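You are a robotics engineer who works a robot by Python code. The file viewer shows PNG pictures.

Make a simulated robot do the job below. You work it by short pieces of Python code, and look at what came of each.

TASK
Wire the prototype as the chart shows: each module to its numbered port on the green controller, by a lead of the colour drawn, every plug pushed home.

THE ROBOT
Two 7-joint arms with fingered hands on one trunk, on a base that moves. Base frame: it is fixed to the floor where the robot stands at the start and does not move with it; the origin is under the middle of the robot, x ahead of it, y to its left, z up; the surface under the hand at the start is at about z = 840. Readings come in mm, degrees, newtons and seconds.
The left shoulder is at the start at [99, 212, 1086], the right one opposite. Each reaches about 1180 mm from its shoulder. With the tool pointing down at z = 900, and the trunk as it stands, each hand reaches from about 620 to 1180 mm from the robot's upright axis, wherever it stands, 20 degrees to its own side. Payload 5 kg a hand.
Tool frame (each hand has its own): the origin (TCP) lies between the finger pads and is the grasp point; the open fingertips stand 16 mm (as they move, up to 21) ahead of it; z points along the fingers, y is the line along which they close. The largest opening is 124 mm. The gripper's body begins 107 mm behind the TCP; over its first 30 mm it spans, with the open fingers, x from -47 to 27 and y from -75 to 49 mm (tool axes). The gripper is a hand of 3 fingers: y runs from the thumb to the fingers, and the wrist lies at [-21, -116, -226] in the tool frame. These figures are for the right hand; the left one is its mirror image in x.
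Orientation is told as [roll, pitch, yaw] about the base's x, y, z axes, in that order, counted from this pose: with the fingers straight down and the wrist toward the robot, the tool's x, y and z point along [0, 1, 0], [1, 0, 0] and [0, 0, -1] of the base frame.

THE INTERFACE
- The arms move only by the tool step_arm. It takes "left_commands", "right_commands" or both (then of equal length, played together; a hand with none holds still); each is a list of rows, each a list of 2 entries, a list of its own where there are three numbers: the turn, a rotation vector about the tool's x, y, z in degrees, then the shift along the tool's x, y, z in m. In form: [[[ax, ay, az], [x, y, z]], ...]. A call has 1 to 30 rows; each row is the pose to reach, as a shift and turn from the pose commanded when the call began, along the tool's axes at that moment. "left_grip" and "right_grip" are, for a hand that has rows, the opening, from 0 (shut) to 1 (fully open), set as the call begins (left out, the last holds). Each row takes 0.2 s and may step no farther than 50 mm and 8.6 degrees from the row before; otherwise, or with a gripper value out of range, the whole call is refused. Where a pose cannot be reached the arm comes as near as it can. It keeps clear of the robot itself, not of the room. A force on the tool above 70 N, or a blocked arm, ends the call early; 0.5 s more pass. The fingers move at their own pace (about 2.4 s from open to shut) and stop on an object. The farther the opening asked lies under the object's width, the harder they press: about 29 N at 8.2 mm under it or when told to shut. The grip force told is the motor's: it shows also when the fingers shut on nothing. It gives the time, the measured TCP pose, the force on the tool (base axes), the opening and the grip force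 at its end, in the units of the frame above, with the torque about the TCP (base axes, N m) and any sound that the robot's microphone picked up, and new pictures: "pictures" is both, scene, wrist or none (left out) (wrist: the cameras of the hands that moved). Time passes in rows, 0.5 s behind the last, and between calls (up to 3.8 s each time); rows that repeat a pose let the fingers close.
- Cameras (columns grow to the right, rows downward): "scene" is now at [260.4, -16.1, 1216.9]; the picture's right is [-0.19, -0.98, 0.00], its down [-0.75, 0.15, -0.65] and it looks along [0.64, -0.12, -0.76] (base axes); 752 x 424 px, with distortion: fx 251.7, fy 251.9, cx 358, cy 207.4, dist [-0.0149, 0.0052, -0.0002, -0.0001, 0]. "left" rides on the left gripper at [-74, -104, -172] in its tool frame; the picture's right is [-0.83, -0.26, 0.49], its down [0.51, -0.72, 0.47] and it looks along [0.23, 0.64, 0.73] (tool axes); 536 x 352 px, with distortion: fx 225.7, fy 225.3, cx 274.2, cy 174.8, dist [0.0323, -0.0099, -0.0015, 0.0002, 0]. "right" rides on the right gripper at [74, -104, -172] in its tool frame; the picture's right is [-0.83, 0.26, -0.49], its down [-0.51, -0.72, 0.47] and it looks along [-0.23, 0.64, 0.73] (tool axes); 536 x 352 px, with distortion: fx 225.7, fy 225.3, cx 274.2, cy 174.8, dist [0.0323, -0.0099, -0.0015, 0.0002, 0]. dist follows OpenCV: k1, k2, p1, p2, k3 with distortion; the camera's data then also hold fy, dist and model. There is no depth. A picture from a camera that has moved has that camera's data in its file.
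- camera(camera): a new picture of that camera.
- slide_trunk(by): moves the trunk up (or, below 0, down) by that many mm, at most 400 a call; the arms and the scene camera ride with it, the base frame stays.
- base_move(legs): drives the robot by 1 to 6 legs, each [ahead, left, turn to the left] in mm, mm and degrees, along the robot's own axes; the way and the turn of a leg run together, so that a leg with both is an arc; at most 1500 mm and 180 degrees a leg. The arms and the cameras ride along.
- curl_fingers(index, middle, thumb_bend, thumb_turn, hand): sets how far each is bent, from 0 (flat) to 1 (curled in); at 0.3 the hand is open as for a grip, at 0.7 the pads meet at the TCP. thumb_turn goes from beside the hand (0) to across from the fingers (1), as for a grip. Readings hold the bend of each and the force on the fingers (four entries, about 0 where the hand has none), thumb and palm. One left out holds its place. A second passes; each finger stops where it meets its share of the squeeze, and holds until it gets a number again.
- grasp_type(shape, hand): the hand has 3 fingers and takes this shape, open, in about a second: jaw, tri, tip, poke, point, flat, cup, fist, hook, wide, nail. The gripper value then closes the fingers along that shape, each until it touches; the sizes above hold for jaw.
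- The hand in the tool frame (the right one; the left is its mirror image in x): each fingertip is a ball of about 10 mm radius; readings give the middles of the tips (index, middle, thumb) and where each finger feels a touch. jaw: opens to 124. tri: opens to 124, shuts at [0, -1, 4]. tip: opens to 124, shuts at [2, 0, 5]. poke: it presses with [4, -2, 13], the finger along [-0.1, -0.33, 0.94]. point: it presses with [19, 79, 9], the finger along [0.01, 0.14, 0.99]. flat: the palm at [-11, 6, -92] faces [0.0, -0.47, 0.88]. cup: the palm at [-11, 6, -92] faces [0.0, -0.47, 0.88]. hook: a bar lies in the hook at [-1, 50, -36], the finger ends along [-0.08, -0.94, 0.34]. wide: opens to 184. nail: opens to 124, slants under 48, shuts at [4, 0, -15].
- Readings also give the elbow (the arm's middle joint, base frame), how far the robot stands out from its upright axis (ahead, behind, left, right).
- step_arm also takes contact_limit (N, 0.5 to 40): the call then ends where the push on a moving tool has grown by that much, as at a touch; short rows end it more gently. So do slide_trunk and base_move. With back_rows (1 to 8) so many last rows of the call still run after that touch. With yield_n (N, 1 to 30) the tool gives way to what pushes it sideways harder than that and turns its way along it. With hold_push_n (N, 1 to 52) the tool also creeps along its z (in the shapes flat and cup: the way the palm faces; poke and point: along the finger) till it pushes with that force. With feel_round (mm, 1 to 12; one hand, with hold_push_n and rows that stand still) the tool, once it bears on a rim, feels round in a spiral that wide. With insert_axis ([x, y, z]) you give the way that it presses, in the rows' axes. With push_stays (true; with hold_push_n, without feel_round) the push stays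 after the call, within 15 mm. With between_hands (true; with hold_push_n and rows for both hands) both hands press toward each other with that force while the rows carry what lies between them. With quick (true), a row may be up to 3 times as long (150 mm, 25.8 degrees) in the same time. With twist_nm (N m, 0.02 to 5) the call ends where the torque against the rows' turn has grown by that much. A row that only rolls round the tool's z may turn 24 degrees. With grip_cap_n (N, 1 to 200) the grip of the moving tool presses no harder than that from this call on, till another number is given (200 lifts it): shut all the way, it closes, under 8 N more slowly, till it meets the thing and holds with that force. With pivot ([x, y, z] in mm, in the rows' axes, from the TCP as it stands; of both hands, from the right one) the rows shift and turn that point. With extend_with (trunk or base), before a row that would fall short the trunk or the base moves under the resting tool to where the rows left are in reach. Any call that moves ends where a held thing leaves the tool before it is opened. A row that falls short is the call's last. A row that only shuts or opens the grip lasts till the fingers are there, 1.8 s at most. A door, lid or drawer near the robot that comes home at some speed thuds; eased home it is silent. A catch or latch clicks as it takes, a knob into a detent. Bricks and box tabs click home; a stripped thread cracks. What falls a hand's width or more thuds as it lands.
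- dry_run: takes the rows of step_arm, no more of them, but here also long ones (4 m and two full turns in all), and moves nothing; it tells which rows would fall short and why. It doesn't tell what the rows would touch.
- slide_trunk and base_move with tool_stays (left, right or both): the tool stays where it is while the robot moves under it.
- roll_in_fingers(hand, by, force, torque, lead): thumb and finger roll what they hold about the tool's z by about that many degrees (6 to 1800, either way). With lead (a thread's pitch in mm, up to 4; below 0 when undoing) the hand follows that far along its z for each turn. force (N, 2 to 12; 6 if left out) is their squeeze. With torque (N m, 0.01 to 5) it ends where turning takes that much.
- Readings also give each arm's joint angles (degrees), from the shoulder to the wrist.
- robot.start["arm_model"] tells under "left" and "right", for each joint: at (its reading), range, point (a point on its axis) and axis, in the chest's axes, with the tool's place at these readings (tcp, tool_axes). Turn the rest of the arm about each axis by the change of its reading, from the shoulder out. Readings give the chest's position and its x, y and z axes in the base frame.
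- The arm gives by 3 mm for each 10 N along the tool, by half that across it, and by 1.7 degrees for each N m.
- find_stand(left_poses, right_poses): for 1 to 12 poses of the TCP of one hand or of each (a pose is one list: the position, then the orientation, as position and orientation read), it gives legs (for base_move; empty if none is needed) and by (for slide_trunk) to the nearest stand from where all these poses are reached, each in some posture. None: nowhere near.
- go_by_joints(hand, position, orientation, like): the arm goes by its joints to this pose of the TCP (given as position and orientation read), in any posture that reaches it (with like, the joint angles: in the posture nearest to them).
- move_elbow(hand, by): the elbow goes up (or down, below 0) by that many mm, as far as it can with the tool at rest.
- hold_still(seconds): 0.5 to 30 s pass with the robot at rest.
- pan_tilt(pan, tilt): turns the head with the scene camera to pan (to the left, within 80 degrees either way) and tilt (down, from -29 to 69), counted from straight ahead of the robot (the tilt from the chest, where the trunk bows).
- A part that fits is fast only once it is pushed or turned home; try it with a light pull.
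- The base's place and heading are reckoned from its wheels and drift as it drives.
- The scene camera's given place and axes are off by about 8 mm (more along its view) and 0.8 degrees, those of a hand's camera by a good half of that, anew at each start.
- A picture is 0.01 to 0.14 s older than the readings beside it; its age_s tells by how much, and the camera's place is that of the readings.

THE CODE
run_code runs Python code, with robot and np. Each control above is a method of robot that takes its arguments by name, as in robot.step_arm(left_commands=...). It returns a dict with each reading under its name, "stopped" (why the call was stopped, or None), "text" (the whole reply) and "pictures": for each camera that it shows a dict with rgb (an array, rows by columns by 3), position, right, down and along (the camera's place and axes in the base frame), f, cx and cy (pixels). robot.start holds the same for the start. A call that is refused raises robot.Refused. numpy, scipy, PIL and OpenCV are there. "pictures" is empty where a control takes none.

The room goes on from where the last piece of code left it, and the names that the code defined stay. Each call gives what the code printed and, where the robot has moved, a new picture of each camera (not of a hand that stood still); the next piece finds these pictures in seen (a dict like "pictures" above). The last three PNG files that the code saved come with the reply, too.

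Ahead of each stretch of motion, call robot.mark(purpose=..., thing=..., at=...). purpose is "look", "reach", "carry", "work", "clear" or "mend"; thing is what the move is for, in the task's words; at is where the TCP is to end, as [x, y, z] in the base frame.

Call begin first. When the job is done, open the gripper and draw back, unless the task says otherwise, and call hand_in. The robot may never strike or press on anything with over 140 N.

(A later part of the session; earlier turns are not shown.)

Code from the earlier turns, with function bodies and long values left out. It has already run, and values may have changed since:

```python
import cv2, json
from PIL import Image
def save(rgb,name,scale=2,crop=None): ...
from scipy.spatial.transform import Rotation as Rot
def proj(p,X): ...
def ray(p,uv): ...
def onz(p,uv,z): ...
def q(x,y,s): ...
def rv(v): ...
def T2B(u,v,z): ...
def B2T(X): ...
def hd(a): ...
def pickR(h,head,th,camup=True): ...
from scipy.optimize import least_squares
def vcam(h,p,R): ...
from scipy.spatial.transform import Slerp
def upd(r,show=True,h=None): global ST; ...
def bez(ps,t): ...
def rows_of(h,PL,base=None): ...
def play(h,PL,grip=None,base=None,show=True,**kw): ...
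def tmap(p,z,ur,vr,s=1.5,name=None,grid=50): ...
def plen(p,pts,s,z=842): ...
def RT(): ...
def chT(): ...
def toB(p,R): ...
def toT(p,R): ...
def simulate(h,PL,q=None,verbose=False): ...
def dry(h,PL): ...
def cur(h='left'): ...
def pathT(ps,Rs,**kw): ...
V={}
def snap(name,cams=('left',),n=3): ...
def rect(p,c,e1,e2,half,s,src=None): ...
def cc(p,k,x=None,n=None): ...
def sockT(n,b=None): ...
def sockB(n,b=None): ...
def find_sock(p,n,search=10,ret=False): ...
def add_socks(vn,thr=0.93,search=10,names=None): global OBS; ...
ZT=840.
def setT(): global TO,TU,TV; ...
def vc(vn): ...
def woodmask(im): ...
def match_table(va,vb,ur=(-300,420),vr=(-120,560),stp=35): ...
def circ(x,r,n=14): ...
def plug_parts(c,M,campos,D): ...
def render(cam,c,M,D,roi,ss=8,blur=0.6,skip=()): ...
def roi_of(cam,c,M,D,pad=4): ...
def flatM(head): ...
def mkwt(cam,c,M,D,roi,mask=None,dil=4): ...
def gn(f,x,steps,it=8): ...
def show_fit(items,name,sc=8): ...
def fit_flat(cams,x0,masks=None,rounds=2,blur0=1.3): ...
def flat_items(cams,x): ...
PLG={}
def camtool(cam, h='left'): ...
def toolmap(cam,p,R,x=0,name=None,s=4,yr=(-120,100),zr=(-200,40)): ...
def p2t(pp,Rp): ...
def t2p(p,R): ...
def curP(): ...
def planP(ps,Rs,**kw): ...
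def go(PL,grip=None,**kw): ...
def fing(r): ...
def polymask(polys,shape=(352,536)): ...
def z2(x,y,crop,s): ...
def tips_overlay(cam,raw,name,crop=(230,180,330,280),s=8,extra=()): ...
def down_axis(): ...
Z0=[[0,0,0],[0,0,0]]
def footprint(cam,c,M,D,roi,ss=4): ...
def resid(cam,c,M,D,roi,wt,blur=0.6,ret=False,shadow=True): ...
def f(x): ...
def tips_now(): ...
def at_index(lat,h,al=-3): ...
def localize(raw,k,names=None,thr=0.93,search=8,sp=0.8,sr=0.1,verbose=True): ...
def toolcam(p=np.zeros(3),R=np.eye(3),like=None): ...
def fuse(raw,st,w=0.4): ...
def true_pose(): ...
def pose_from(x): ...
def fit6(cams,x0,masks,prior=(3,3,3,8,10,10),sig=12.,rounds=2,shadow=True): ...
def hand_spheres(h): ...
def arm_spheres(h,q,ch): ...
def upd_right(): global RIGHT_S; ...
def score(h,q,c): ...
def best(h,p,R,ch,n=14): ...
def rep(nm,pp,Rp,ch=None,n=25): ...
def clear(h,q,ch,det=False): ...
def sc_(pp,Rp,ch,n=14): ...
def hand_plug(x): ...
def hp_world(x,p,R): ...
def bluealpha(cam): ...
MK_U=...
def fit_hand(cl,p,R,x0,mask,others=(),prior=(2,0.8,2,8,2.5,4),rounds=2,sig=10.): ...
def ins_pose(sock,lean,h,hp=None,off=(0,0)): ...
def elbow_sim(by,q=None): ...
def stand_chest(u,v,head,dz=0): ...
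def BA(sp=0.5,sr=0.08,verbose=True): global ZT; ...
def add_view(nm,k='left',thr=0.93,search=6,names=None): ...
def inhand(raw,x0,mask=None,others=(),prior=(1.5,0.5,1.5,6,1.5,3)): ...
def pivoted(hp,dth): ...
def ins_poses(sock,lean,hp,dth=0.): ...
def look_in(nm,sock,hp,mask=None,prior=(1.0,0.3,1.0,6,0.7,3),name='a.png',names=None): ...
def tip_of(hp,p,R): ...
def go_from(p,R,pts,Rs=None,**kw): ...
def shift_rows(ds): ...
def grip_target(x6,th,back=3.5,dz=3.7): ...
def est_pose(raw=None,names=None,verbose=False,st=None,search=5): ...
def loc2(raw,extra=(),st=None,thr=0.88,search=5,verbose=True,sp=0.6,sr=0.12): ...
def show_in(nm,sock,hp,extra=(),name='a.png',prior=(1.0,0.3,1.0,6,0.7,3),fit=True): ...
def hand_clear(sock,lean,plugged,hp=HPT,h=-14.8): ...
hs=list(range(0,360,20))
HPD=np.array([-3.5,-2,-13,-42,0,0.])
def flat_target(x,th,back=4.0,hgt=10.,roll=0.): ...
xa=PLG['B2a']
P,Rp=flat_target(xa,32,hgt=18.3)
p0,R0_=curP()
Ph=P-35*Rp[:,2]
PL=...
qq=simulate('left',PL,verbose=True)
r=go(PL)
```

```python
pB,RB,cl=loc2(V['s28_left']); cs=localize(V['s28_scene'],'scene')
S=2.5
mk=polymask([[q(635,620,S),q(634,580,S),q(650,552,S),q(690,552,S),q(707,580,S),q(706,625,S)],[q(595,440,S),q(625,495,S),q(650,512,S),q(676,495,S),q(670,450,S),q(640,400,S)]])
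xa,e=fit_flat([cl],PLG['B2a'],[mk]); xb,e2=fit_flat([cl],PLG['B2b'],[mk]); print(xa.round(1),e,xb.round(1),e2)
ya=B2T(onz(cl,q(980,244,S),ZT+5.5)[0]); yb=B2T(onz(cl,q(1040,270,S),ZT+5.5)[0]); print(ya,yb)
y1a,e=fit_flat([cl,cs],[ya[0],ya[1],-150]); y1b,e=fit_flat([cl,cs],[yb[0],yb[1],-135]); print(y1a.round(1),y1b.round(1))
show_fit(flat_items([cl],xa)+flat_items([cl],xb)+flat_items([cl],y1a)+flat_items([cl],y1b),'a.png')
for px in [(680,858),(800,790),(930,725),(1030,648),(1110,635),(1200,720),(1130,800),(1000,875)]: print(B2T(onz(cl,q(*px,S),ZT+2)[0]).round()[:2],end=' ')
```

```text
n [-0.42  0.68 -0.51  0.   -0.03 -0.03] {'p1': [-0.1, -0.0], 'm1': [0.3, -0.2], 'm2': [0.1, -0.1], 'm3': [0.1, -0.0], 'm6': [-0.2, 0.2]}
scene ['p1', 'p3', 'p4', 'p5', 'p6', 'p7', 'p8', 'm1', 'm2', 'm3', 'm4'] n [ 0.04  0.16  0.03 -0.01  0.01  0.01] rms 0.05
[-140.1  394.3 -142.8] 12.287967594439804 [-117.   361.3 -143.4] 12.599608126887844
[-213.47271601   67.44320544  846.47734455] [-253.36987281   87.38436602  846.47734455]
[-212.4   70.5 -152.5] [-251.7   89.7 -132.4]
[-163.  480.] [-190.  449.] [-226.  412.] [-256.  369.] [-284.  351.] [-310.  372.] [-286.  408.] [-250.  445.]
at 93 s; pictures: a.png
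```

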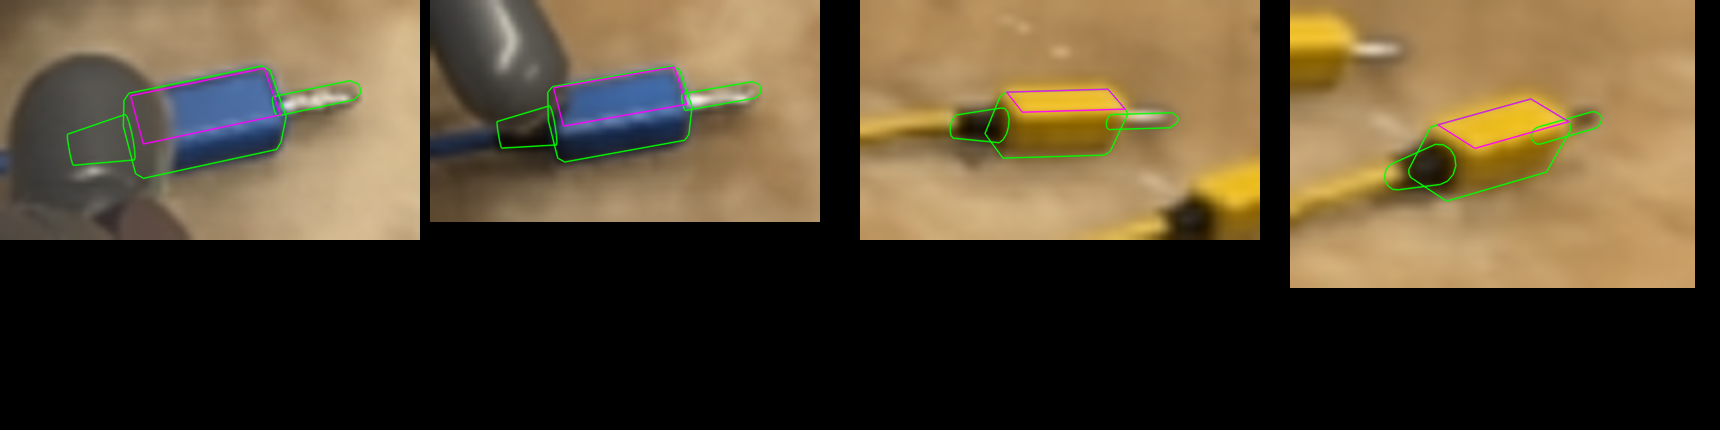

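```python
P,Rp=flat_target(xa,32,back=3.3,hgt=17.5,roll=3); side=-hd(xa[2]+90)
p0,R0_=t2p(*toT(pB,RB))
PL=planP([p0,P-12*Rp[:,2],P],[R0_,Rp,Rp],ts=[0,0.6,1],step=14,e1=False)+planP([P,P+23*side],[Rp,Rp],step=8,e0=False)
robot.mark(purpose='reach',thing='blue lead for MOTOR and port 8',at=PL[-1][0].tolist())
r=play('left',PL,17/124,base=(pB,RB),contact_limit=4); fing(r)
raw=snap('s29',('left',),3); save(raw['rgb'],'a.png',7,(190,150,350,300)); print(curP()[0]-P)
```

```text
left t 96.1 p [780.8, 207.1, 843.1] o [-32.3, -3.6, -66.6] F [0.2, 0.6, 0.4] w 15.7 g 0.1 q [95.0, 86.6, -82.4, 87.2, 142.7, -71.8, -55.9] elb [452.7, 479.0, 1160.2]
  | left joints allow a turn about the tool's z of: [70.0, -220.0]
   tips [[-5.3, 17.4, -15.1], [12.9, -3.9, -56.9], [-2.8, -18.3, -17.9]] ff [0.0, 0.1, 0.1, 0.0, 0.0, 0.0] T [-0.06, 0.01, 0.03] {}
[-12.85327753  18.66009872   0.1112783 ]
at 96 s; pictures: scene, left, a.png
```

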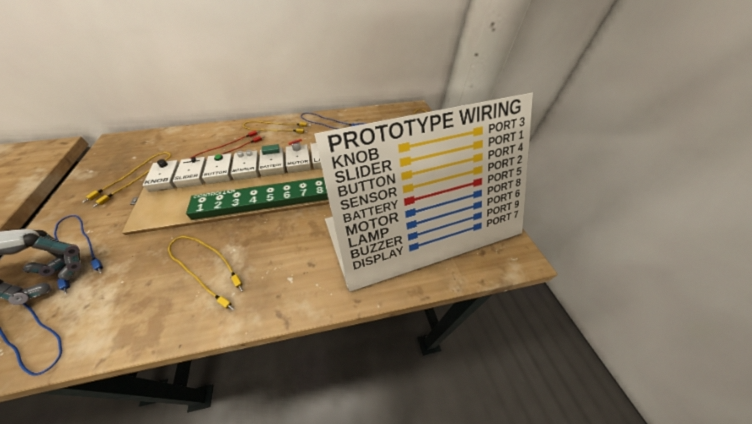

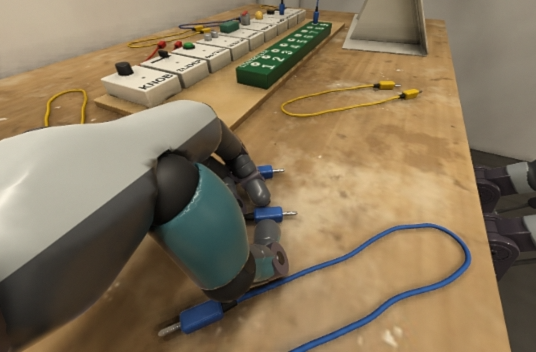

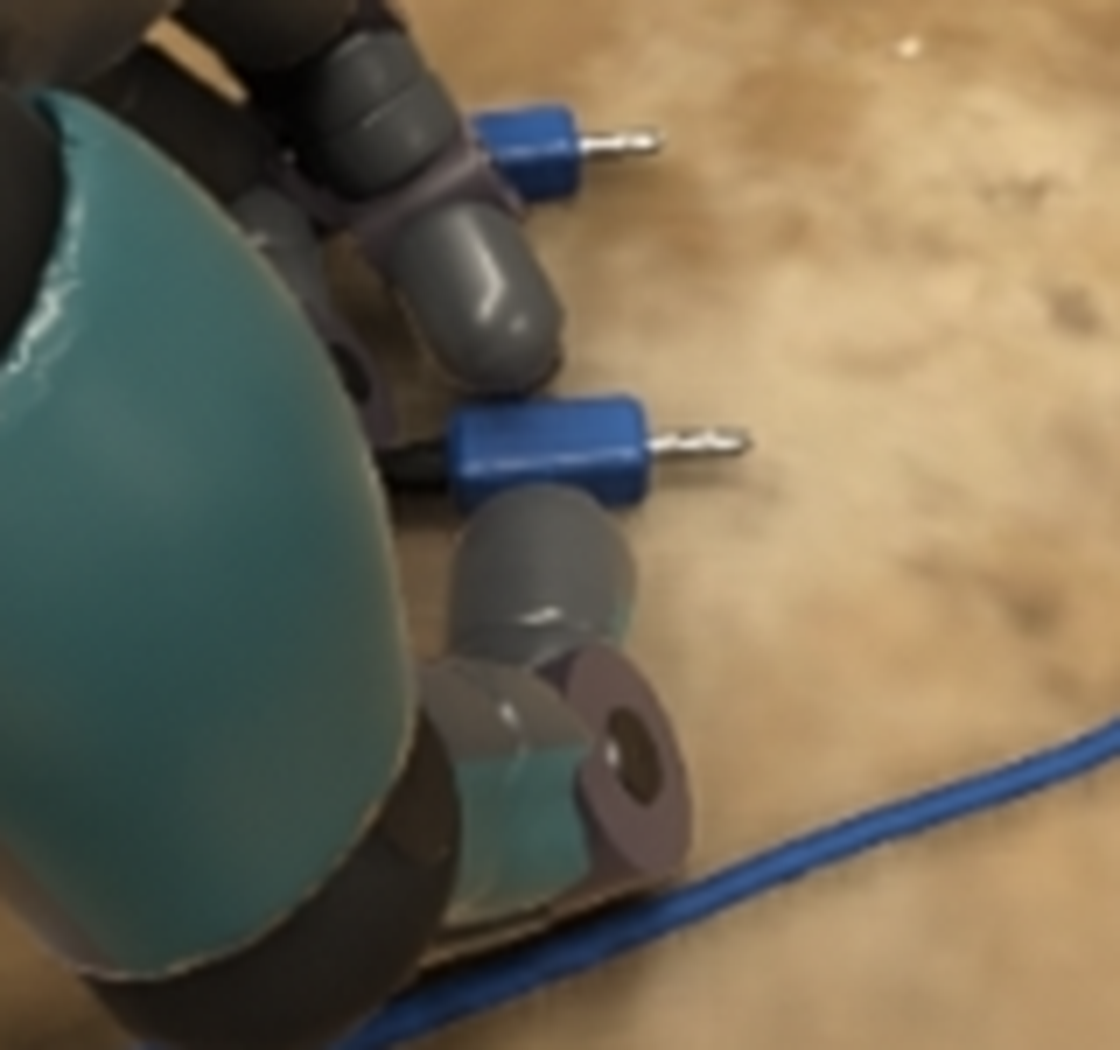

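```python
pB,RB,cl=loc2(raw); cr=(190,150)
MK_O=polymask([[z2(445,680,cr,7),z2(445,560,cr,7),z2(490,490,cr,7),z2(580,478,cr,7),z2(640,540,cr,7),z2(640,680,cr,7)],[z2(300,280,cr,7),z2(395,400,cr,7),z2(385,470,cr,7),z2(425,700,cr,7),z2(100,700,cr,7)],[z2(400,290,cr,7),z2(440,385,cr,7),z2(520,398,cr,7),z2(570,350,cr,7),z2(560,260,cr,7)]])
x0=np.r_[xa[:2]+19*side[:2],xa[2]-6]
x1,e=fit_flat([cl],x0,[MK_O],rounds=3); print(x1.round(1),e); show_fit(flat_items([cl],x1),'a.png')
P,Rp=flat_target(x1,41,back=3.3,hgt=9.0); p0,R0_=t2p(*toT(pB,RB)); print((P-p0).round(1))
```

```text
n [-0.06  0.4  -0.06 -0.13  0.01 -0.01] {'m1': [0.3, -0.1], 'm2': [-0.1, -0.0], 'm3': [-0.2, -0.0]}
[-149.7  409.  -151. ] 17.49201276026607
[ 4.4 -4.4 -8.7]
at 96 s; pictures: a.png
```

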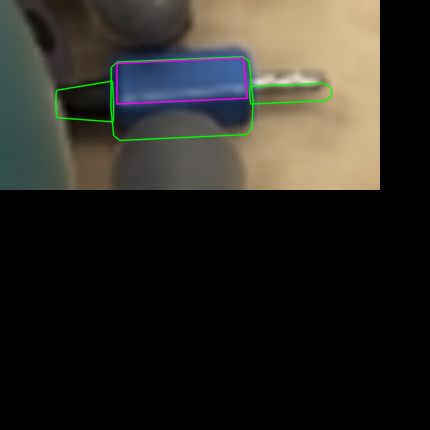

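```python
def fit_multi(cams,x0,masks,spread=2.0):
    out=[]
    s_=hd(x0[2]+90)[:2]
    for d in (-spread,0,spread):
        x,e=fit_flat(cams,np.r_[np.array(x0[:2])+d*s_,x0[2]],masks); out.append((e,x))
    out.sort(key=lambda t:t[0]); print([(round(e,1),x.round(1).tolist()) for e,x in out]); return out[0][1]
x1=fit_multi([cl],x1,[MK_O],2.5); show_fit(flat_items([cl],x1),'a.png')
P,Rp=flat_target(x1,41,back=3.3,hgt=9.0); print((P-p0).round(1))
```

```text
[(np.float64(17.1), [-149.7, 409.1, -150.9]), (np.float64(17.3), [-149.7, 409.0, -151.0]), (np.float64(18.8), [-149.3, 407.1, -146.0])]
[ 4.3 -4.3 -8.7]
at 96 s; pictures: a.png
```

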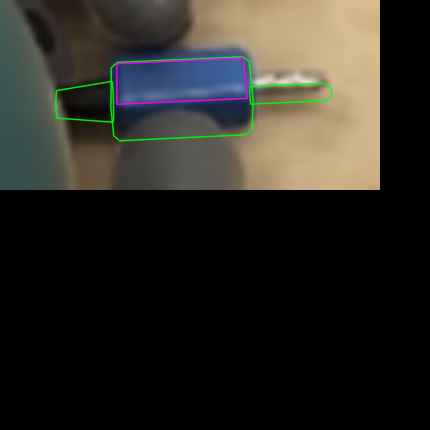

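```python
x1=np.array([-149.3,408.0,-149.])
P,Rp=flat_target(x1,37,back=3.3,hgt=8.0); P=P+2.2*side
PL=planP([p0,p0+(P-p0)*[1,1,0.35],P],[R0_,Rp,Rp],ts=[0,0.6,1],step=4)
r=play('left',PL,base=(pB,RB),contact_limit=3.5); print(curP()[0]-[0,0,ZT])
r=robot.step_arm(left_commands=[Z0]*2,left_grip=0,grip_cap_n=12,hold_push_n=3,insert_axis=down_axis()); upd(r,True,'left'); fing(r)
raw=snap('s30',('left','scene'),3); hp,it=inhand(raw,[-6,-2,-11.5,36,-6,-2]); show_fit(it,'a.png'); save(raw['rgb'],'b.png',6,(190,150,350,300))
```

```text
left t 97.5 p [780.5, 204.1, 836.5] o [-36.9, -0.1, -72.8] F [-0.2, -0.4, 1.2] w 16.9 g 0.1 q [95.4, 81.7, -81.9, 82.2, 140.0, -80.7, -54.3] elb [480.3, 461.3, 1139.0]
STOPPED: stopped in row 3 (left hand): the force on the tool changed by as much as was asked; the commanded pose now lies on the row's line, as far along as the tool got
  | left joints allow a turn about the tool's z of: [60.0, -210.0] | stopped in row 3 (left hand): the force on the tool changed by as much as was asked; the commanded pose now lies on the row's line, as far along as the tool got
[-146.24639487  412.59705388   10.64460926]
left t 99.6 p [781.2, 206.0, 835.7] o [-36.9, -0.2, -72.8] F [0.1, 1.5, 2.9] w 8.0 g 11.8 q [95.3, 81.7, -81.9, 82.2, 140.0, -80.6, -54.4] elb [480.7, 460.9, 1142.7]
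  | left joints allow a turn about the tool's z of: [60.0, -210.0]
   tips [[-5.6, 13.2, -14.1], [12.9, -3.1, -71.3], [-3.6, -15.0, -17.3]] ff [9.0, 0.0, 0.1, 0.1, 10.9, 0.1] T [0.04, -0.02, -0.01] {'left_touch': [[-2.7, 4.6, -13.0], None, [-0.3, -10.0, -12.8]]}
in hand [ -5.3  -1.6 -11.2  41.9  -2.9   7.8] tip [-25.7  -2.9   7.1]
at 100 s; pictures: scene, left, a.png, b.png
```

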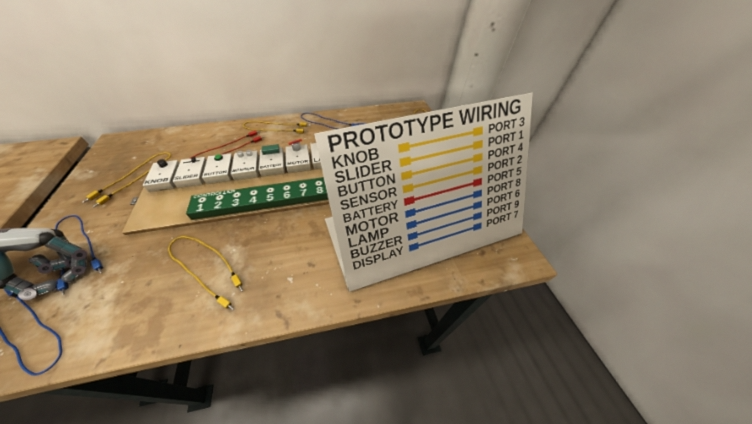

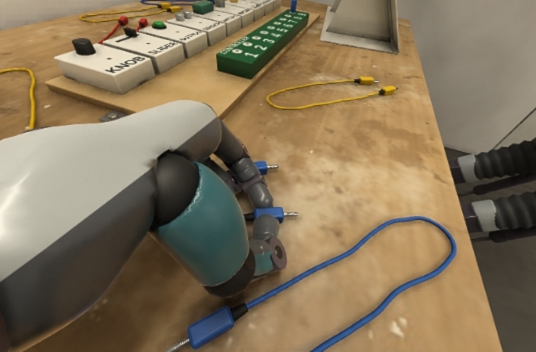

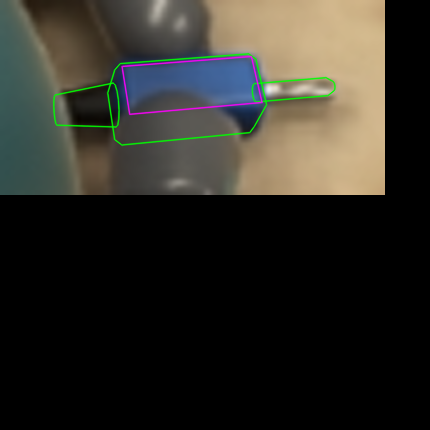

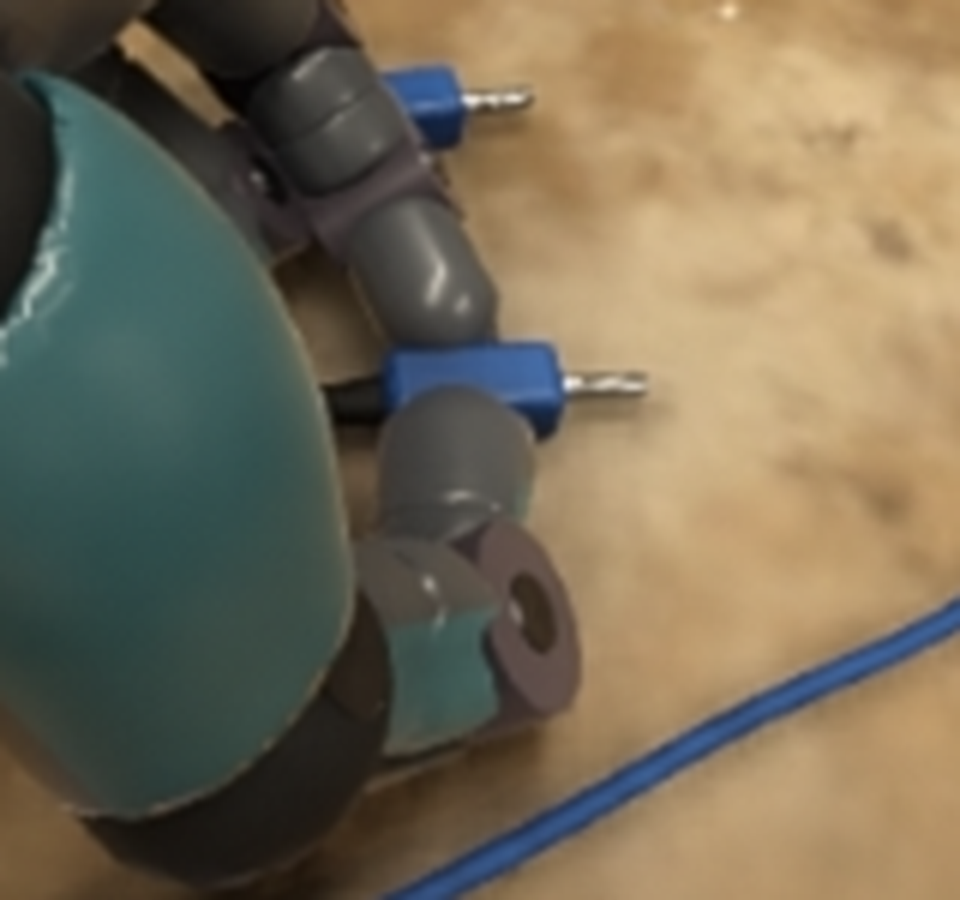

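```python
pB,RB,cl=loc2(raw); cr=(190,150)
tipB=onz(cl,z2(648,383,cr,6),ZT+5.5)[0]; baseB=onz(cl,z2(556,385,cr,6),ZT+5.5)[0]
print('tip tool',(RB.T@(tipB-pB)).round(1),'len',np.linalg.norm(tipB-baseB))
x1,e=fit_flat([cl],[-149.3,409.5,-152],[MK_U]); print(x1,e); show_fit(flat_items([cl],x1),'a.png')
def hp_from(c,M):
    a=M[:,0]; s=M[:,1]
    f=lambda x:np.r_[(hand_plug(np.r_[c,x])[1]-M).ravel()]
    return np.r_[c,least_squares(f,[35 if a[0]<0 else -35,0,0]).x]
hpf=hp_from(RB.T@(T2B(x1[0],x1[1],ZT+5.5)-pB),RB.T@flatM(x1[2])); print(hpf.round(1),(hand_plug(hpf)[0]+27.4*hand_plug(hpf)[1][:,0]).round(1))
```

```text
n [-0.2   0.04 -0.23 -0.06 -0.05  0.03] {'m1': [0.1, 0.0], 'm2': [0.1, 0.1], 'm4': [-0.1, -0.1]}
tip tool [-26.1  -4.3   6.3] len 13.913154341498796
[-150.03876658  409.98946709 -150.9478391 ] 16.756223543365618
[-5.1 -0.3 -9.5 36.9 -5.9 -0.2] [-26.9  -3.1   6.9]
at 100 s; pictures: a.png
```

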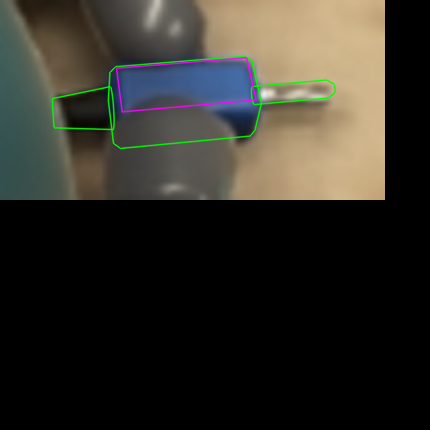

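```python
HP=np.array([-5.6,-1.8,-11.2,36.5,-6,0.]); LEAN=120
pH,RH=t2p(*ins_pose('p8',LEAN,25,HP)); p0,R0_=curP()
Rm=Slerp([0,1],Rot.from_matrix([R0_,RH]))(0.6).as_matrix()
A1=np.array([-170,60,1240.])
PL=planP([p0,p0+[0,0,70],np.array([-130,390,1200.]),np.array([-150,230,1290.]),A1],[R0_,R0_,Rm],ts=[0,0.2,1],step=48)
qq=simulate('left',PL,verbose=True)
PL2=planP([A1,A1+[10,-15,-100],np.array([-30,-100,1020.]),pH],[Rm,RH,RH],ts=[0,0.7,1],step=40)
qq=simulate('left',PL2,qq,verbose=True)
simulate('left',[toB(*ins_pose('p8',LEAN,h,HP)) for h in (10,0,-15)],qq)
```

```text
0 [-151.  408.  859.] [ 97.  83. -81.  83. 140. -82. -52.] 0.0 {'chart': 489, 'table': 69, 'wall': 490, 'boxes': 73, 'feat': 235, 'plugs': 530, 'self': 507, 'rarm': 545}
1 [-150.  407.  906.] [100.  84. -79.  85. 139. -85. -48.] 0.0 {'chart': 492, 'table': 116, 'wall': 491, 'boxes': 105, 'feat': 245, 'plugs': 529, 'self': 509, 'rarm': 546}
2 [-148.  404.  953.] [103.  84. -77.  86. 139. -88. -45.] 0.0 {'chart': 494, 'table': 161, 'wall': 491, 'boxes': 140, 'feat': 262, 'plugs': 530, 'self': 510, 'rarm': 546}
3 [-144.  400. 1000.] [105.  85. -74.  87. 140. -90. -46.] 0.0 {'chart': 484, 'table': 192, 'wall': 491, 'boxes': 181, 'feat': 286, 'plugs': 535, 'self': 510, 'rarm': 546}
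4 [-141.  397. 1047.] [108.  85. -72.  87. 141. -93. -47.] 0.0 {'chart': 475, 'table': 225, 'wall': 488, 'boxes': 226, 'feat': 310, 'plugs': 545, 'self': 507, 'rarm': 546}
5 [-137.  390. 1093.] [111.  84. -69.  87. 142. -95. -47.] 0.0 {'chart': 469, 'table': 261, 'wall': 485, 'boxes': 271, 'feat': 339, 'plugs': 556, 'self': 487, 'rarm': 546}
6 [-135.  377. 1139.] [114.  83. -67.  88. 144. -97. -48.] 0.0 {'chart': 462, 'table': 271, 'wall': 484, 'boxes': 313, 'feat': 372, 'plugs': 565, 'self': 466, 'rarm': 545}
7 [-135.  356. 1181.] [117.  81. -64.  89. 145. -98. -49.] 0.0 {'chart': 451, 'table': 276, 'wall': 484, 'boxes': 346, 'feat': 405, 'plugs': 568, 'self': 442, 'rarm': 545}
8 [-136.  325. 1216.] [119.  80. -62.  91. 147. -96. -50.] 0.0 {'chart': 433, 'table': 276, 'wall': 486, 'boxes': 374, 'feat': 429, 'plugs': 564, 'self': 415, 'rarm': 544}
9 [-140.  285. 1239.] [120.  79. -61.  95. 148. -94. -52.] 0.0 {'chart': 405, 'table': 276, 'wall': 491, 'boxes': 395, 'feat': 441, 'plugs': 551, 'self': 383, 'rarm': 543}
10 [-144.  239. 1250.] [120.  77. -59. 100. 149. -89. -55.] 0.0 {'chart': 370, 'table': 274, 'wall': 497, 'boxes': 392, 'feat': 449, 'plugs': 529, 'self': 350, 'rarm': 542}
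11 [-149.  192. 1252.] [120.  76. -59. 104. 150. -84. -57.] 0.0 {'chart': 332, 'table': 270, 'wall': 503, 'boxes': 385, 'feat': 454, 'plugs': 503, 'self': 319, 'rarm': 541}
12 [-154.  145. 1248.] [119.  74. -58. 109. 149. -79. -59.] 0.0 {'chart': 292, 'table': 265, 'wall': 508, 'boxes': 378, 'feat': 455, 'plugs': 472, 'self': 291, 'rarm': 540}
13 [-159.   99. 1240.] [119.  72. -58. 113. 148. -74. -61.] 0.0 {'chart': 252, 'table': 260, 'wall': 513, 'boxes': 370, 'feat': 452, 'plugs': 441, 'self': 269, 'rarm': 538}
14 [-163.   67. 1232.] [118.  71. -59. 116. 147. -71. -62.] 0.0 {'chart': 225, 'table': 255, 'wall': 517, 'boxes': 363, 'feat': 446, 'plugs': 420, 'self': 258, 'rarm': 537}
15 [-165.   51. 1228.] [118.  70. -59. 117. 146. -69. -62.] 0.0 {'chart': 211, 'table': 252, 'wall': 519, 'boxes': 359, 'feat': 443, 'plugs': 409, 'self': 253, 'rarm': 536}
n 16 q_end [118.  70. -59. 117. 146. -69. -62.] elbowT [-414.  531. 1188.] err 0.0 margin 14 {'chart': 211, 'table': 69, 'wall': 484, 'boxes': 73, 'feat': 235, 'plugs': 409, 'self': 253, 'rarm': 536}
0 [-162.   47. 1210.] [116.  70. -59. 118. 146. -68. -67.] 0.0 {'chart': 197, 'table': 246, 'wall': 517, 'boxes': 341, 'feat': 426, 'plugs': 393, 'self': 249, 'rarm': 534}
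1 [-154.   36. 1175.] [112.  70. -59. 119. 145. -66. -76.] 0.0 {'chart': 168, 'table': 230, 'wall': 511, 'boxes': 304, 'feat': 393, 'plugs': 358, 'self': 249, 'rarm': 526}
2 [-141.   21. 1142.] [108.  68. -60. 119. 143. -64. -85.] 0.0 {'chart': 138, 'table': 212, 'wall': 500, 'boxes': 269, 'feat': 359, 'plugs': 321, 'self': 255, 'rarm': 519}
3 [-125.    2. 1114.] [105.  66. -60. 118. 141. -63. -93.] 0.0 {'chart': 110, 'table': 195, 'wall': 485, 'boxes': 237, 'feat': 325, 'plugs': 284, 'self': 268, 'rarm': 515}
4 [-106.  -20. 1090.] [ 103.   62.  -61.  117.  139.  -62. -100.] 0.0 {'chart': 85, 'table': 180, 'wall': 466, 'boxes': 208, 'feat': 290, 'plugs': 246, 'self': 288, 'rarm': 514}
5 [ -85.  -44. 1069.] [ 101.   58.  -61.  114.  137.  -62. -106.] 0.0 {'chart': 66, 'table': 170, 'wall': 445, 'boxes': 185, 'feat': 255, 'plugs': 209, 'self': 312, 'rarm': 514}
6 [ -64.  -68. 1048.] [ 100.   55.  -62.  111.  135.  -63. -113.] 0.0 {'chart': 52, 'table': 164, 'wall': 424, 'boxes': 163, 'feat': 221, 'plugs': 172, 'self': 337, 'rarm': 518}
7 [ -45.  -89. 1024.] [  98.   51.  -62.  108.  133.  -63. -120.] 0.0 {'chart': 56, 'table': 153, 'wall': 404, 'boxes': 140, 'feat': 189, 'plugs': 135, 'self': 365, 'rarm': 513}
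8 [ -26. -107.  996.] [  97.   48.  -63.  105.  131.  -63. -123.] 0.0 {'chart': 68, 'table': 136, 'wall': 386, 'boxes': 112, 'feat': 158, 'plugs': 97, 'self': 381, 'rarm': 508}
9 [ -10. -121.  965.] [  96.   45.  -65.  102.  130.  -63. -125.] 0.0 {'chart': 81, 'table': 120, 'wall': 370, 'boxes': 81, 'feat': 129, 'plugs': 59, 'self': 394, 'rarm': 504}
10 [   0. -129.  942.] [  94.   44.  -65.   99.  129.  -62. -127.] 0.0 {'chart': 95, 'table': 108, 'wall': 361, 'boxes': 57, 'feat': 112, 'plugs': 35, 'self': 404, 'rarm': 501}
11 [   4. -132.  929.] [  94.   43.  -66.   98.  129.  -62. -128.] 0.0 {'chart': 103, 'table': 100, 'wall': 357, 'boxes': 45, 'feat': 104, 'plugs': 24, 'self': 409, 'rarm': 500}
n 12 q_end [  94.   43.  -66.   98.  129.  -62. -128.] elbowT [-274.  395. 1023.] err 0.0 margin 21 {'chart': 52, 'table': 100, 'wall': 357, 'boxes': 45, 'feat': 104, 'plugs': 24, 'self': 249, 'rarm': 500}
n 3 q_end [  91.   43.  -66.   97.  128.  -62. -131.] elbowT [-280.  392. 1006.] err 0.0 margin 36 {'chart': 110, 'table': 60, 'wall': 357, 'boxes': 5, 'feat': 102, 'plugs': 19, 'self': 413, 'rarm': 499}
at 100 s; pictures: none, as the robot has not moved
```

```python
robot.mark(purpose='carry',thing='blue plug to port 8',at=toB(*ins_pose('p8',LEAN,25,HP))[0].tolist())
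r=go(PL,grip_cap_n=16); fing(r)
raw=snap('s31',('left','scene','right'),1); hp,it=inhand(raw,HP); save(V['s31_scene']['rgb'],'a.png',3,(100,0,500,340)); save(V['s31_right']['rgb'],'b.png',3,(0,0,400,352))
```

```text
left t 103.5 p [660.5, -133.4, 1228.0] o [17.1, -23.6, -129.7] F [-0.2, 1.0, -0.7] w 6.1 g 7.5 q [118.0, 69.4, -58.7, 116.8, 145.8, -69.0, -61.8] elb [567.1, 400.0, 1186.5]
  | left joints allow a turn about the tool's z of: [130.0, -210.0]
   tips [[-5.3, 13.7, -14.4], [12.9, -3.1, -71.3], [-3.6, -15.0, -17.3]] ff [6.5, 0.0, 0.0, 0.1, 6.5, 0.1] T [0.02, 0.01, 0.0] {'left_touch': [[-5.0, 5.7, -13.5], None, [-3.4, -6.1, -16.0]]}
in hand [ -5.7  -2.3 -11.4  34.6  -6.2   0. ] tip [-28.1  -5.2   4.1]
at 104 s; pictures: scene, left, a.png, b.png
```

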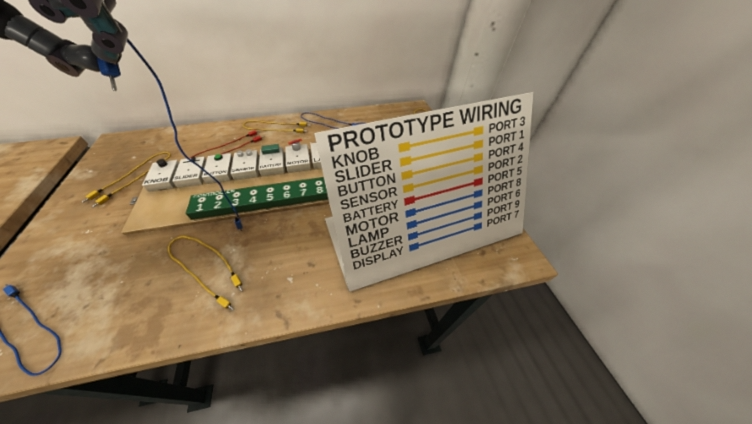

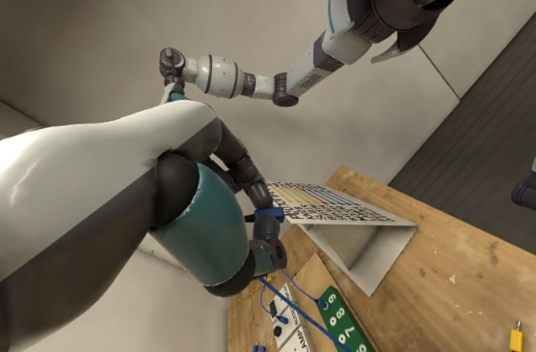

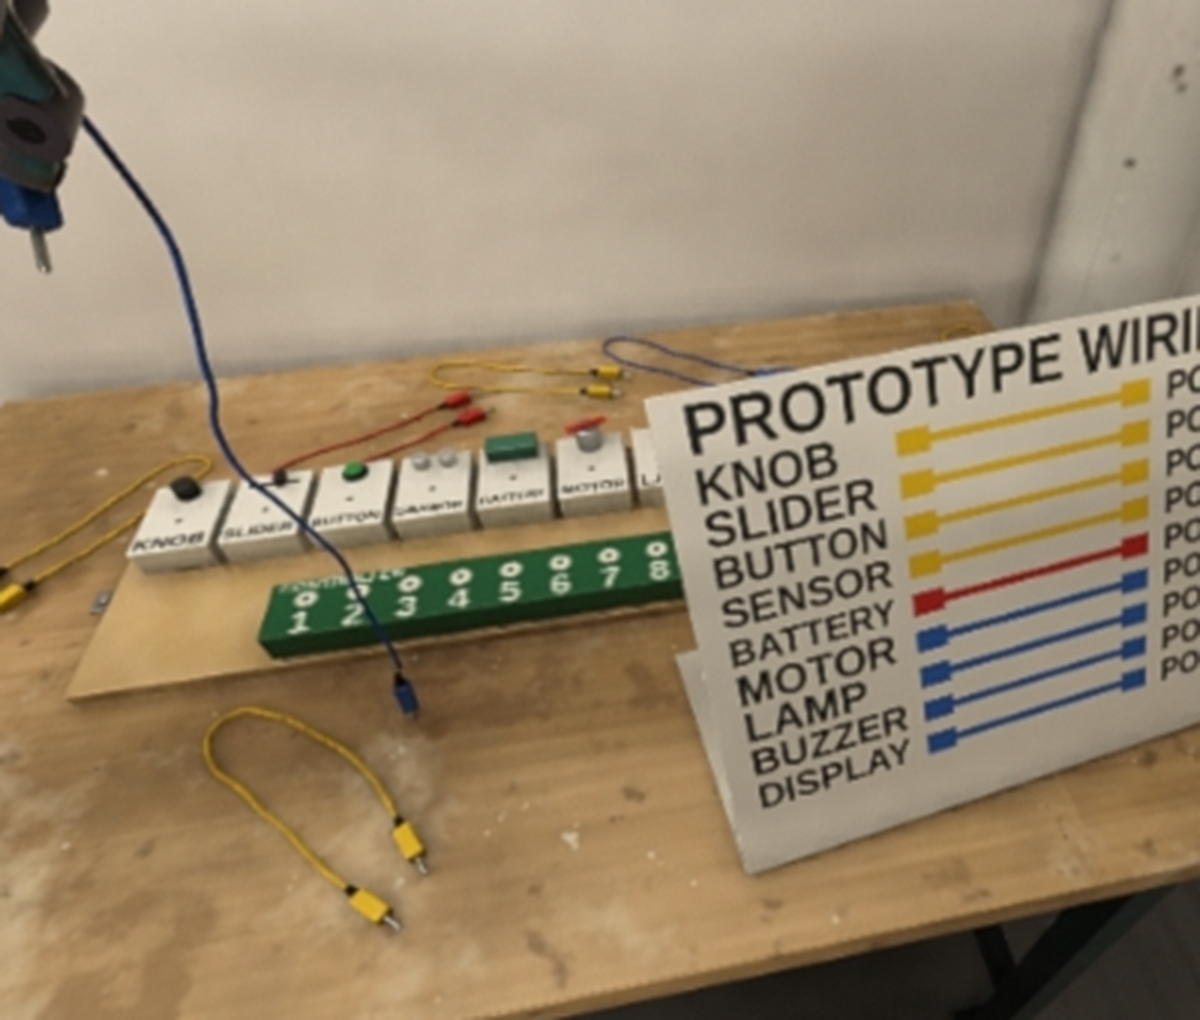

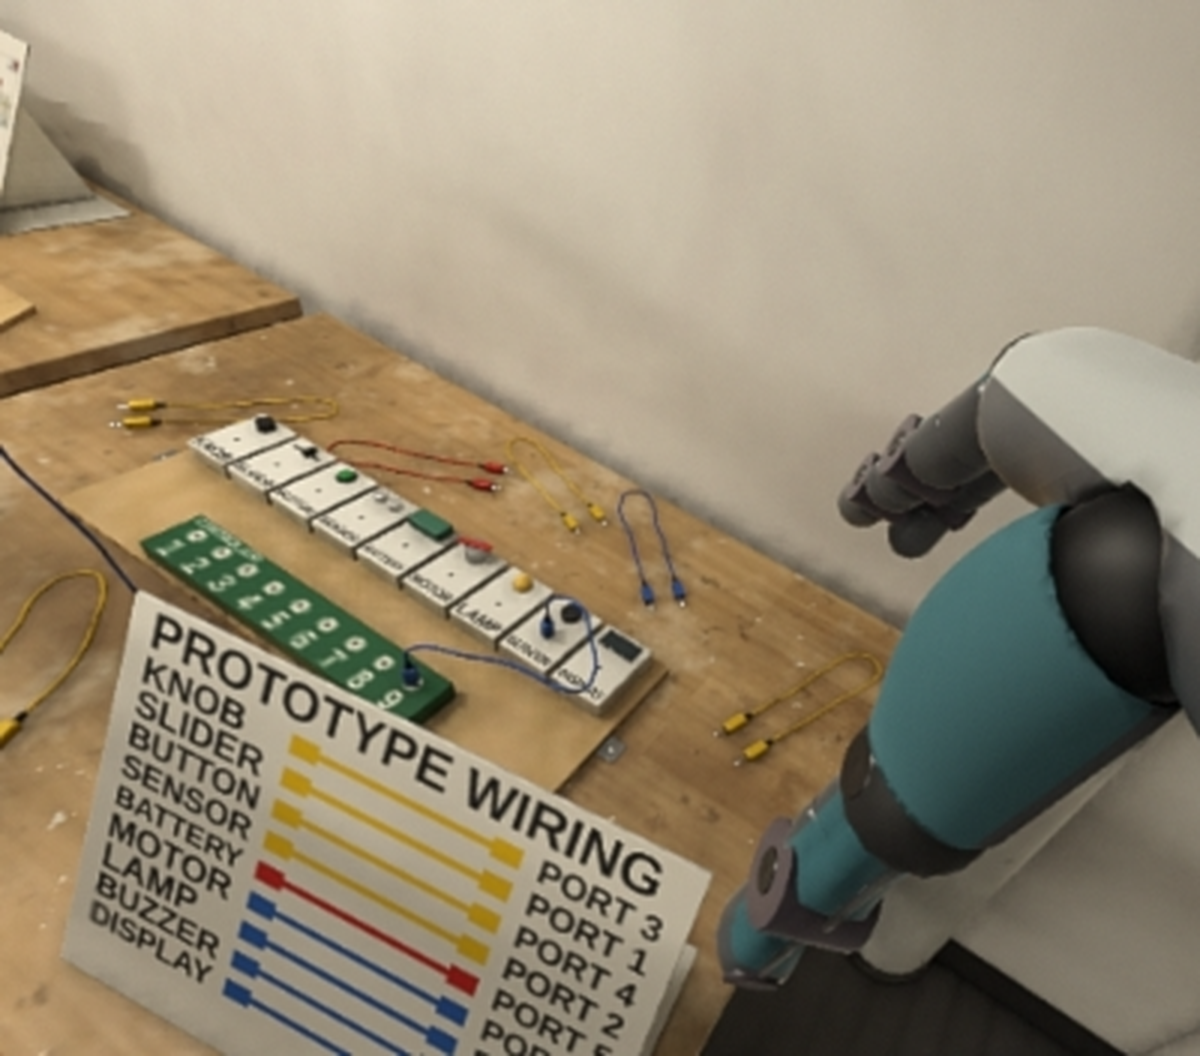

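```python
cs=localize(V['s31_scene'],'scene'); crr=localize(V['s31_right'],'right',thr=0.85)
o=np.asarray(cs['position']); d=ray(cs,z2(405,697,(100,0),3))[0]
for z in (850,870,890,910,930):
    X=o+d*(z-o[2])/d[2]; print(B2T(X).round(),(proj(crr,X)[0]*3).round(), (proj(crr,X+[0,0,100])[0]*3).round())
print(curP()[0])
```

```text
scene ['p1', 'p3', 'p4', 'p5', 'p6', 'p7', 'p8', 'm1', 'm3', 'm4'] n [ 0.09  0.18  0.03 -0.01  0.    0.02] rms 0.05
right ['p1', 'p3', 'p4', 'p5', 'p6', 'p7', 'p8', 'm1', 'm2', 'm3', 'm4', 'm5', 'm6', 'm7'] n [ 0.19 -0.42  0.75 -0.06  0.11 -0.02] rms 0.07
[-92.  84. 850.] [152. 637.] [106. 569.]
[-108.   75.  870.] [129. 639.] [ 79. 568.]
[-124.   67.  890.] [105. 641.] [ 50. 567.]
[-140.   58.  910.] [ 79. 644.] [ 19. 566.]
[-156.   49.  930.] [ 51. 646.] [-16. 565.]
[-167.90670467   58.74911612 1239.66131086]
at 108 s; pictures: none, as the robot has not moved
```

```python
HP=hp.copy(); pH,RH=t2p(*ins_pose('p8',LEAN,22,HP)); p0,R0_=curP()
PL=planP([p0,np.array([-215,10,1245.]),np.array([-205,5,1160.]),np.array([-70,-25,1050.]),np.array([-5,-112,990.]),pH],[R0_,RH,RH],ts=[0,0.5,1],step=28)
qq=simulate('left',PL)
r=go(PL); fing(r)
hp,p,R=show_in('s32','p8',HP)
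snap('s32',('right','scene'),2); save(V['s32_right']['rgb'],'b.png',4,(0,110,300,300))
```

```text
n 19 q_end [  93.   44.  -65.   99.  130.  -61. -130.] elbowT [-278.  399. 1018.] err 0.0003 margin 16 {'chart': 72, 'table': 91, 'wall': 360, 'boxes': 42, 'feat': 104, 'plugs': 22, 'self': 183, 'rarm': 466}
left t 113.8 p [761.7, -358.1, 927.8] o [55.6, -6.4, -168.1] F [-0.2, 1.1, 0.8] w 6.4 g 7.1 q [92.4, 43.5, -64.9, 98.5, 130.0, -61.5, -130.4] elb [654.8, 233.3, 1016.3]
  | left joints allow a turn about the tool's z of: [100.0, -140.0]
   tips [[-6.3, 11.7, -13.8], [12.9, -3.1, -71.3], [-3.6, -15.0, -17.3]] ff [6.3, 0.0, 0.1, 0.0, 6.3, 0.1] T [0.0, 0.03, 0.04] {'left_touch': [[-4.4, 4.4, -14.1], None, [-2.4, -6.8, -16.2]]}
in hand [ -5.3  -2.5 -11.7  41.3  -4.4  -2. ] tip [-25.8  -4.6   6.3]
n [ 0.59  0.47 -0.67 -0.02  0.03  0.02] {'p5': [-0.4, -0.1], 'p6': [0.0, -0.1], 'p7': [-0.0, -0.1], 'p8': [0.1, 0.1]}
tip rel [ 0.9 -3.6 23.8] axis [ 0.03  -0.118 -0.993] hole (array([324.25800785, 210.20053799]), np.float32(0.9392351), array([0.09602357, 0.34053372]))
at 114 s; pictures: scene, left, a.png, b.png
```

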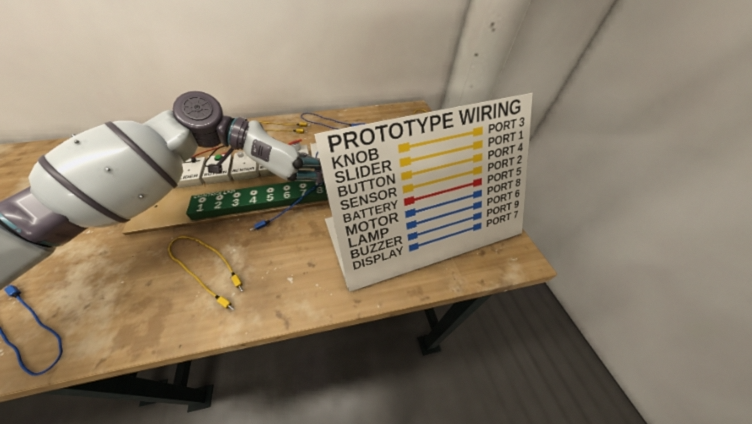

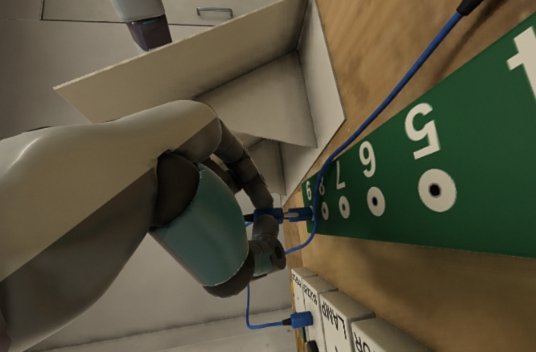

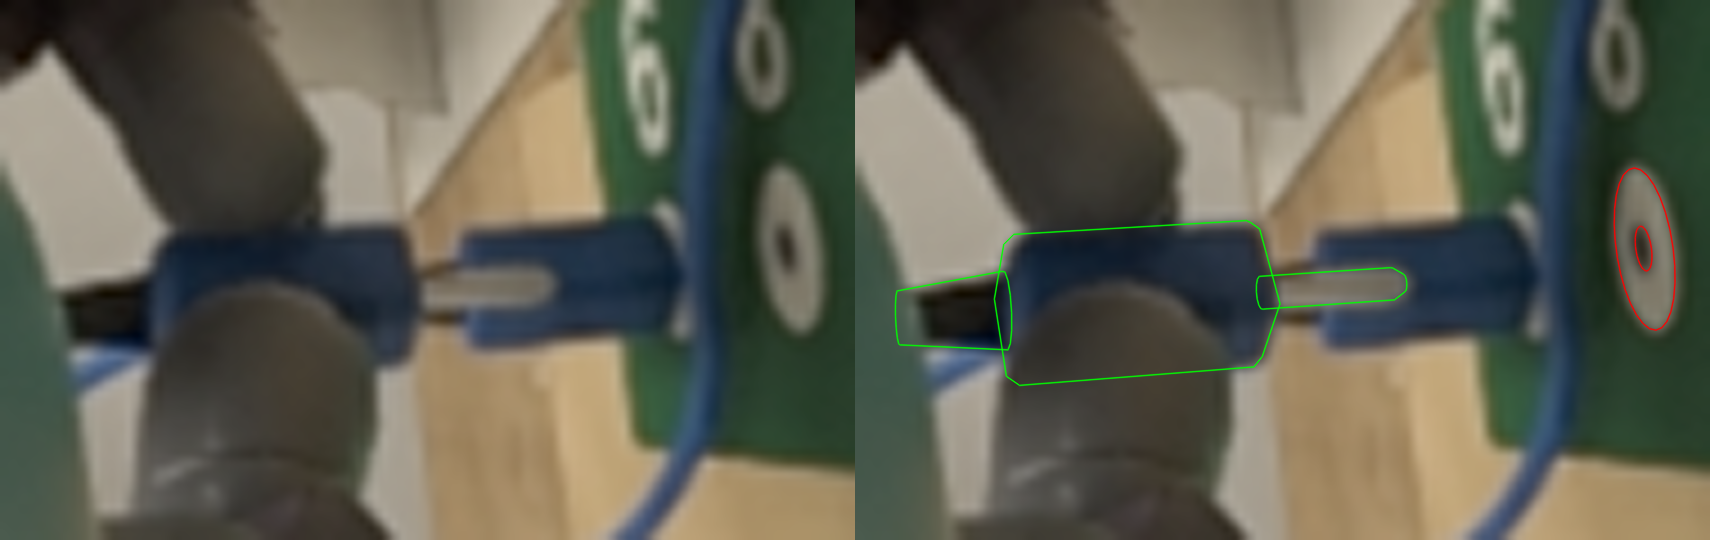

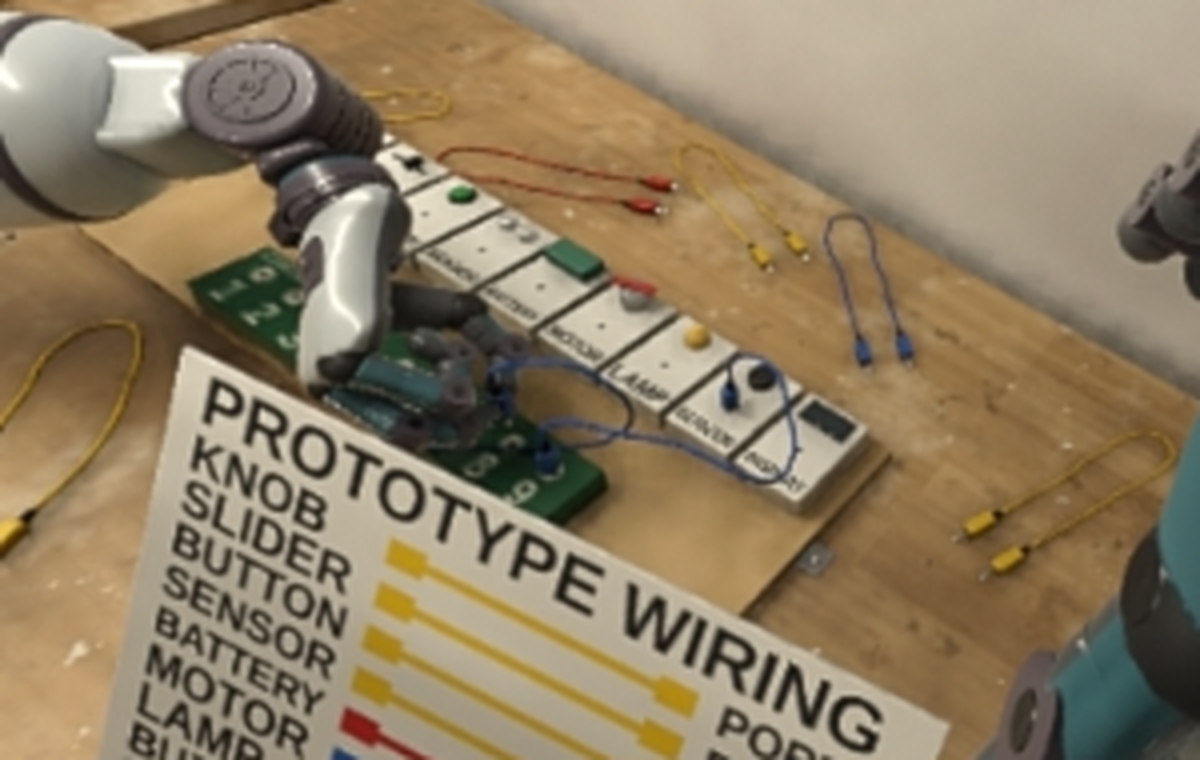

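```python
def crops(names,name='a.png',box=(240,195,310,235),s=9):
    T=[]
    for n in names:
        im=np.asarray(V[n+'_left']['rgbf'])[box[1]:box[3],box[0]:box[2]]; im=np.clip((im/np.percentile(im,97))**0.7*255,0,255).astype(np.uint8); im=cv2.resize(im,None,fx=s,fy=s,interpolation=cv2.INTER_CUBIC)
        for x in range(box[0],box[2],10): cv2.line(im,(int((x-box[0]+.5)*s),0),(int((x-box[0]+.5)*s),12),(255,0,0),1); cv2.putText(im,str(x),(int((x-box[0]+.5)*s),24),0,0.4,(255,255,0))
        for y in range(box[1],box[3],5): cv2.line(im,(0,int((y-box[1]+.5)*s)),(12,int((y-box[1]+.5)*s)),(255,0,0),1); cv2.putText(im,str(y),(14,int((y-box[1]+.5)*s)+4),0,0.4,(255,255,0))
        T.append(im)
    while len(T)%2: T.append(np.zeros_like(T[0]))
    Image.fromarray(np.concatenate([np.concatenate(T[i:i+2],1) for i in range(0,len(T),2)],0)).save(name)
crops(['s25','s30','s31','s32'],s=11)
```

```text
at 114 s; pictures: a.png
```

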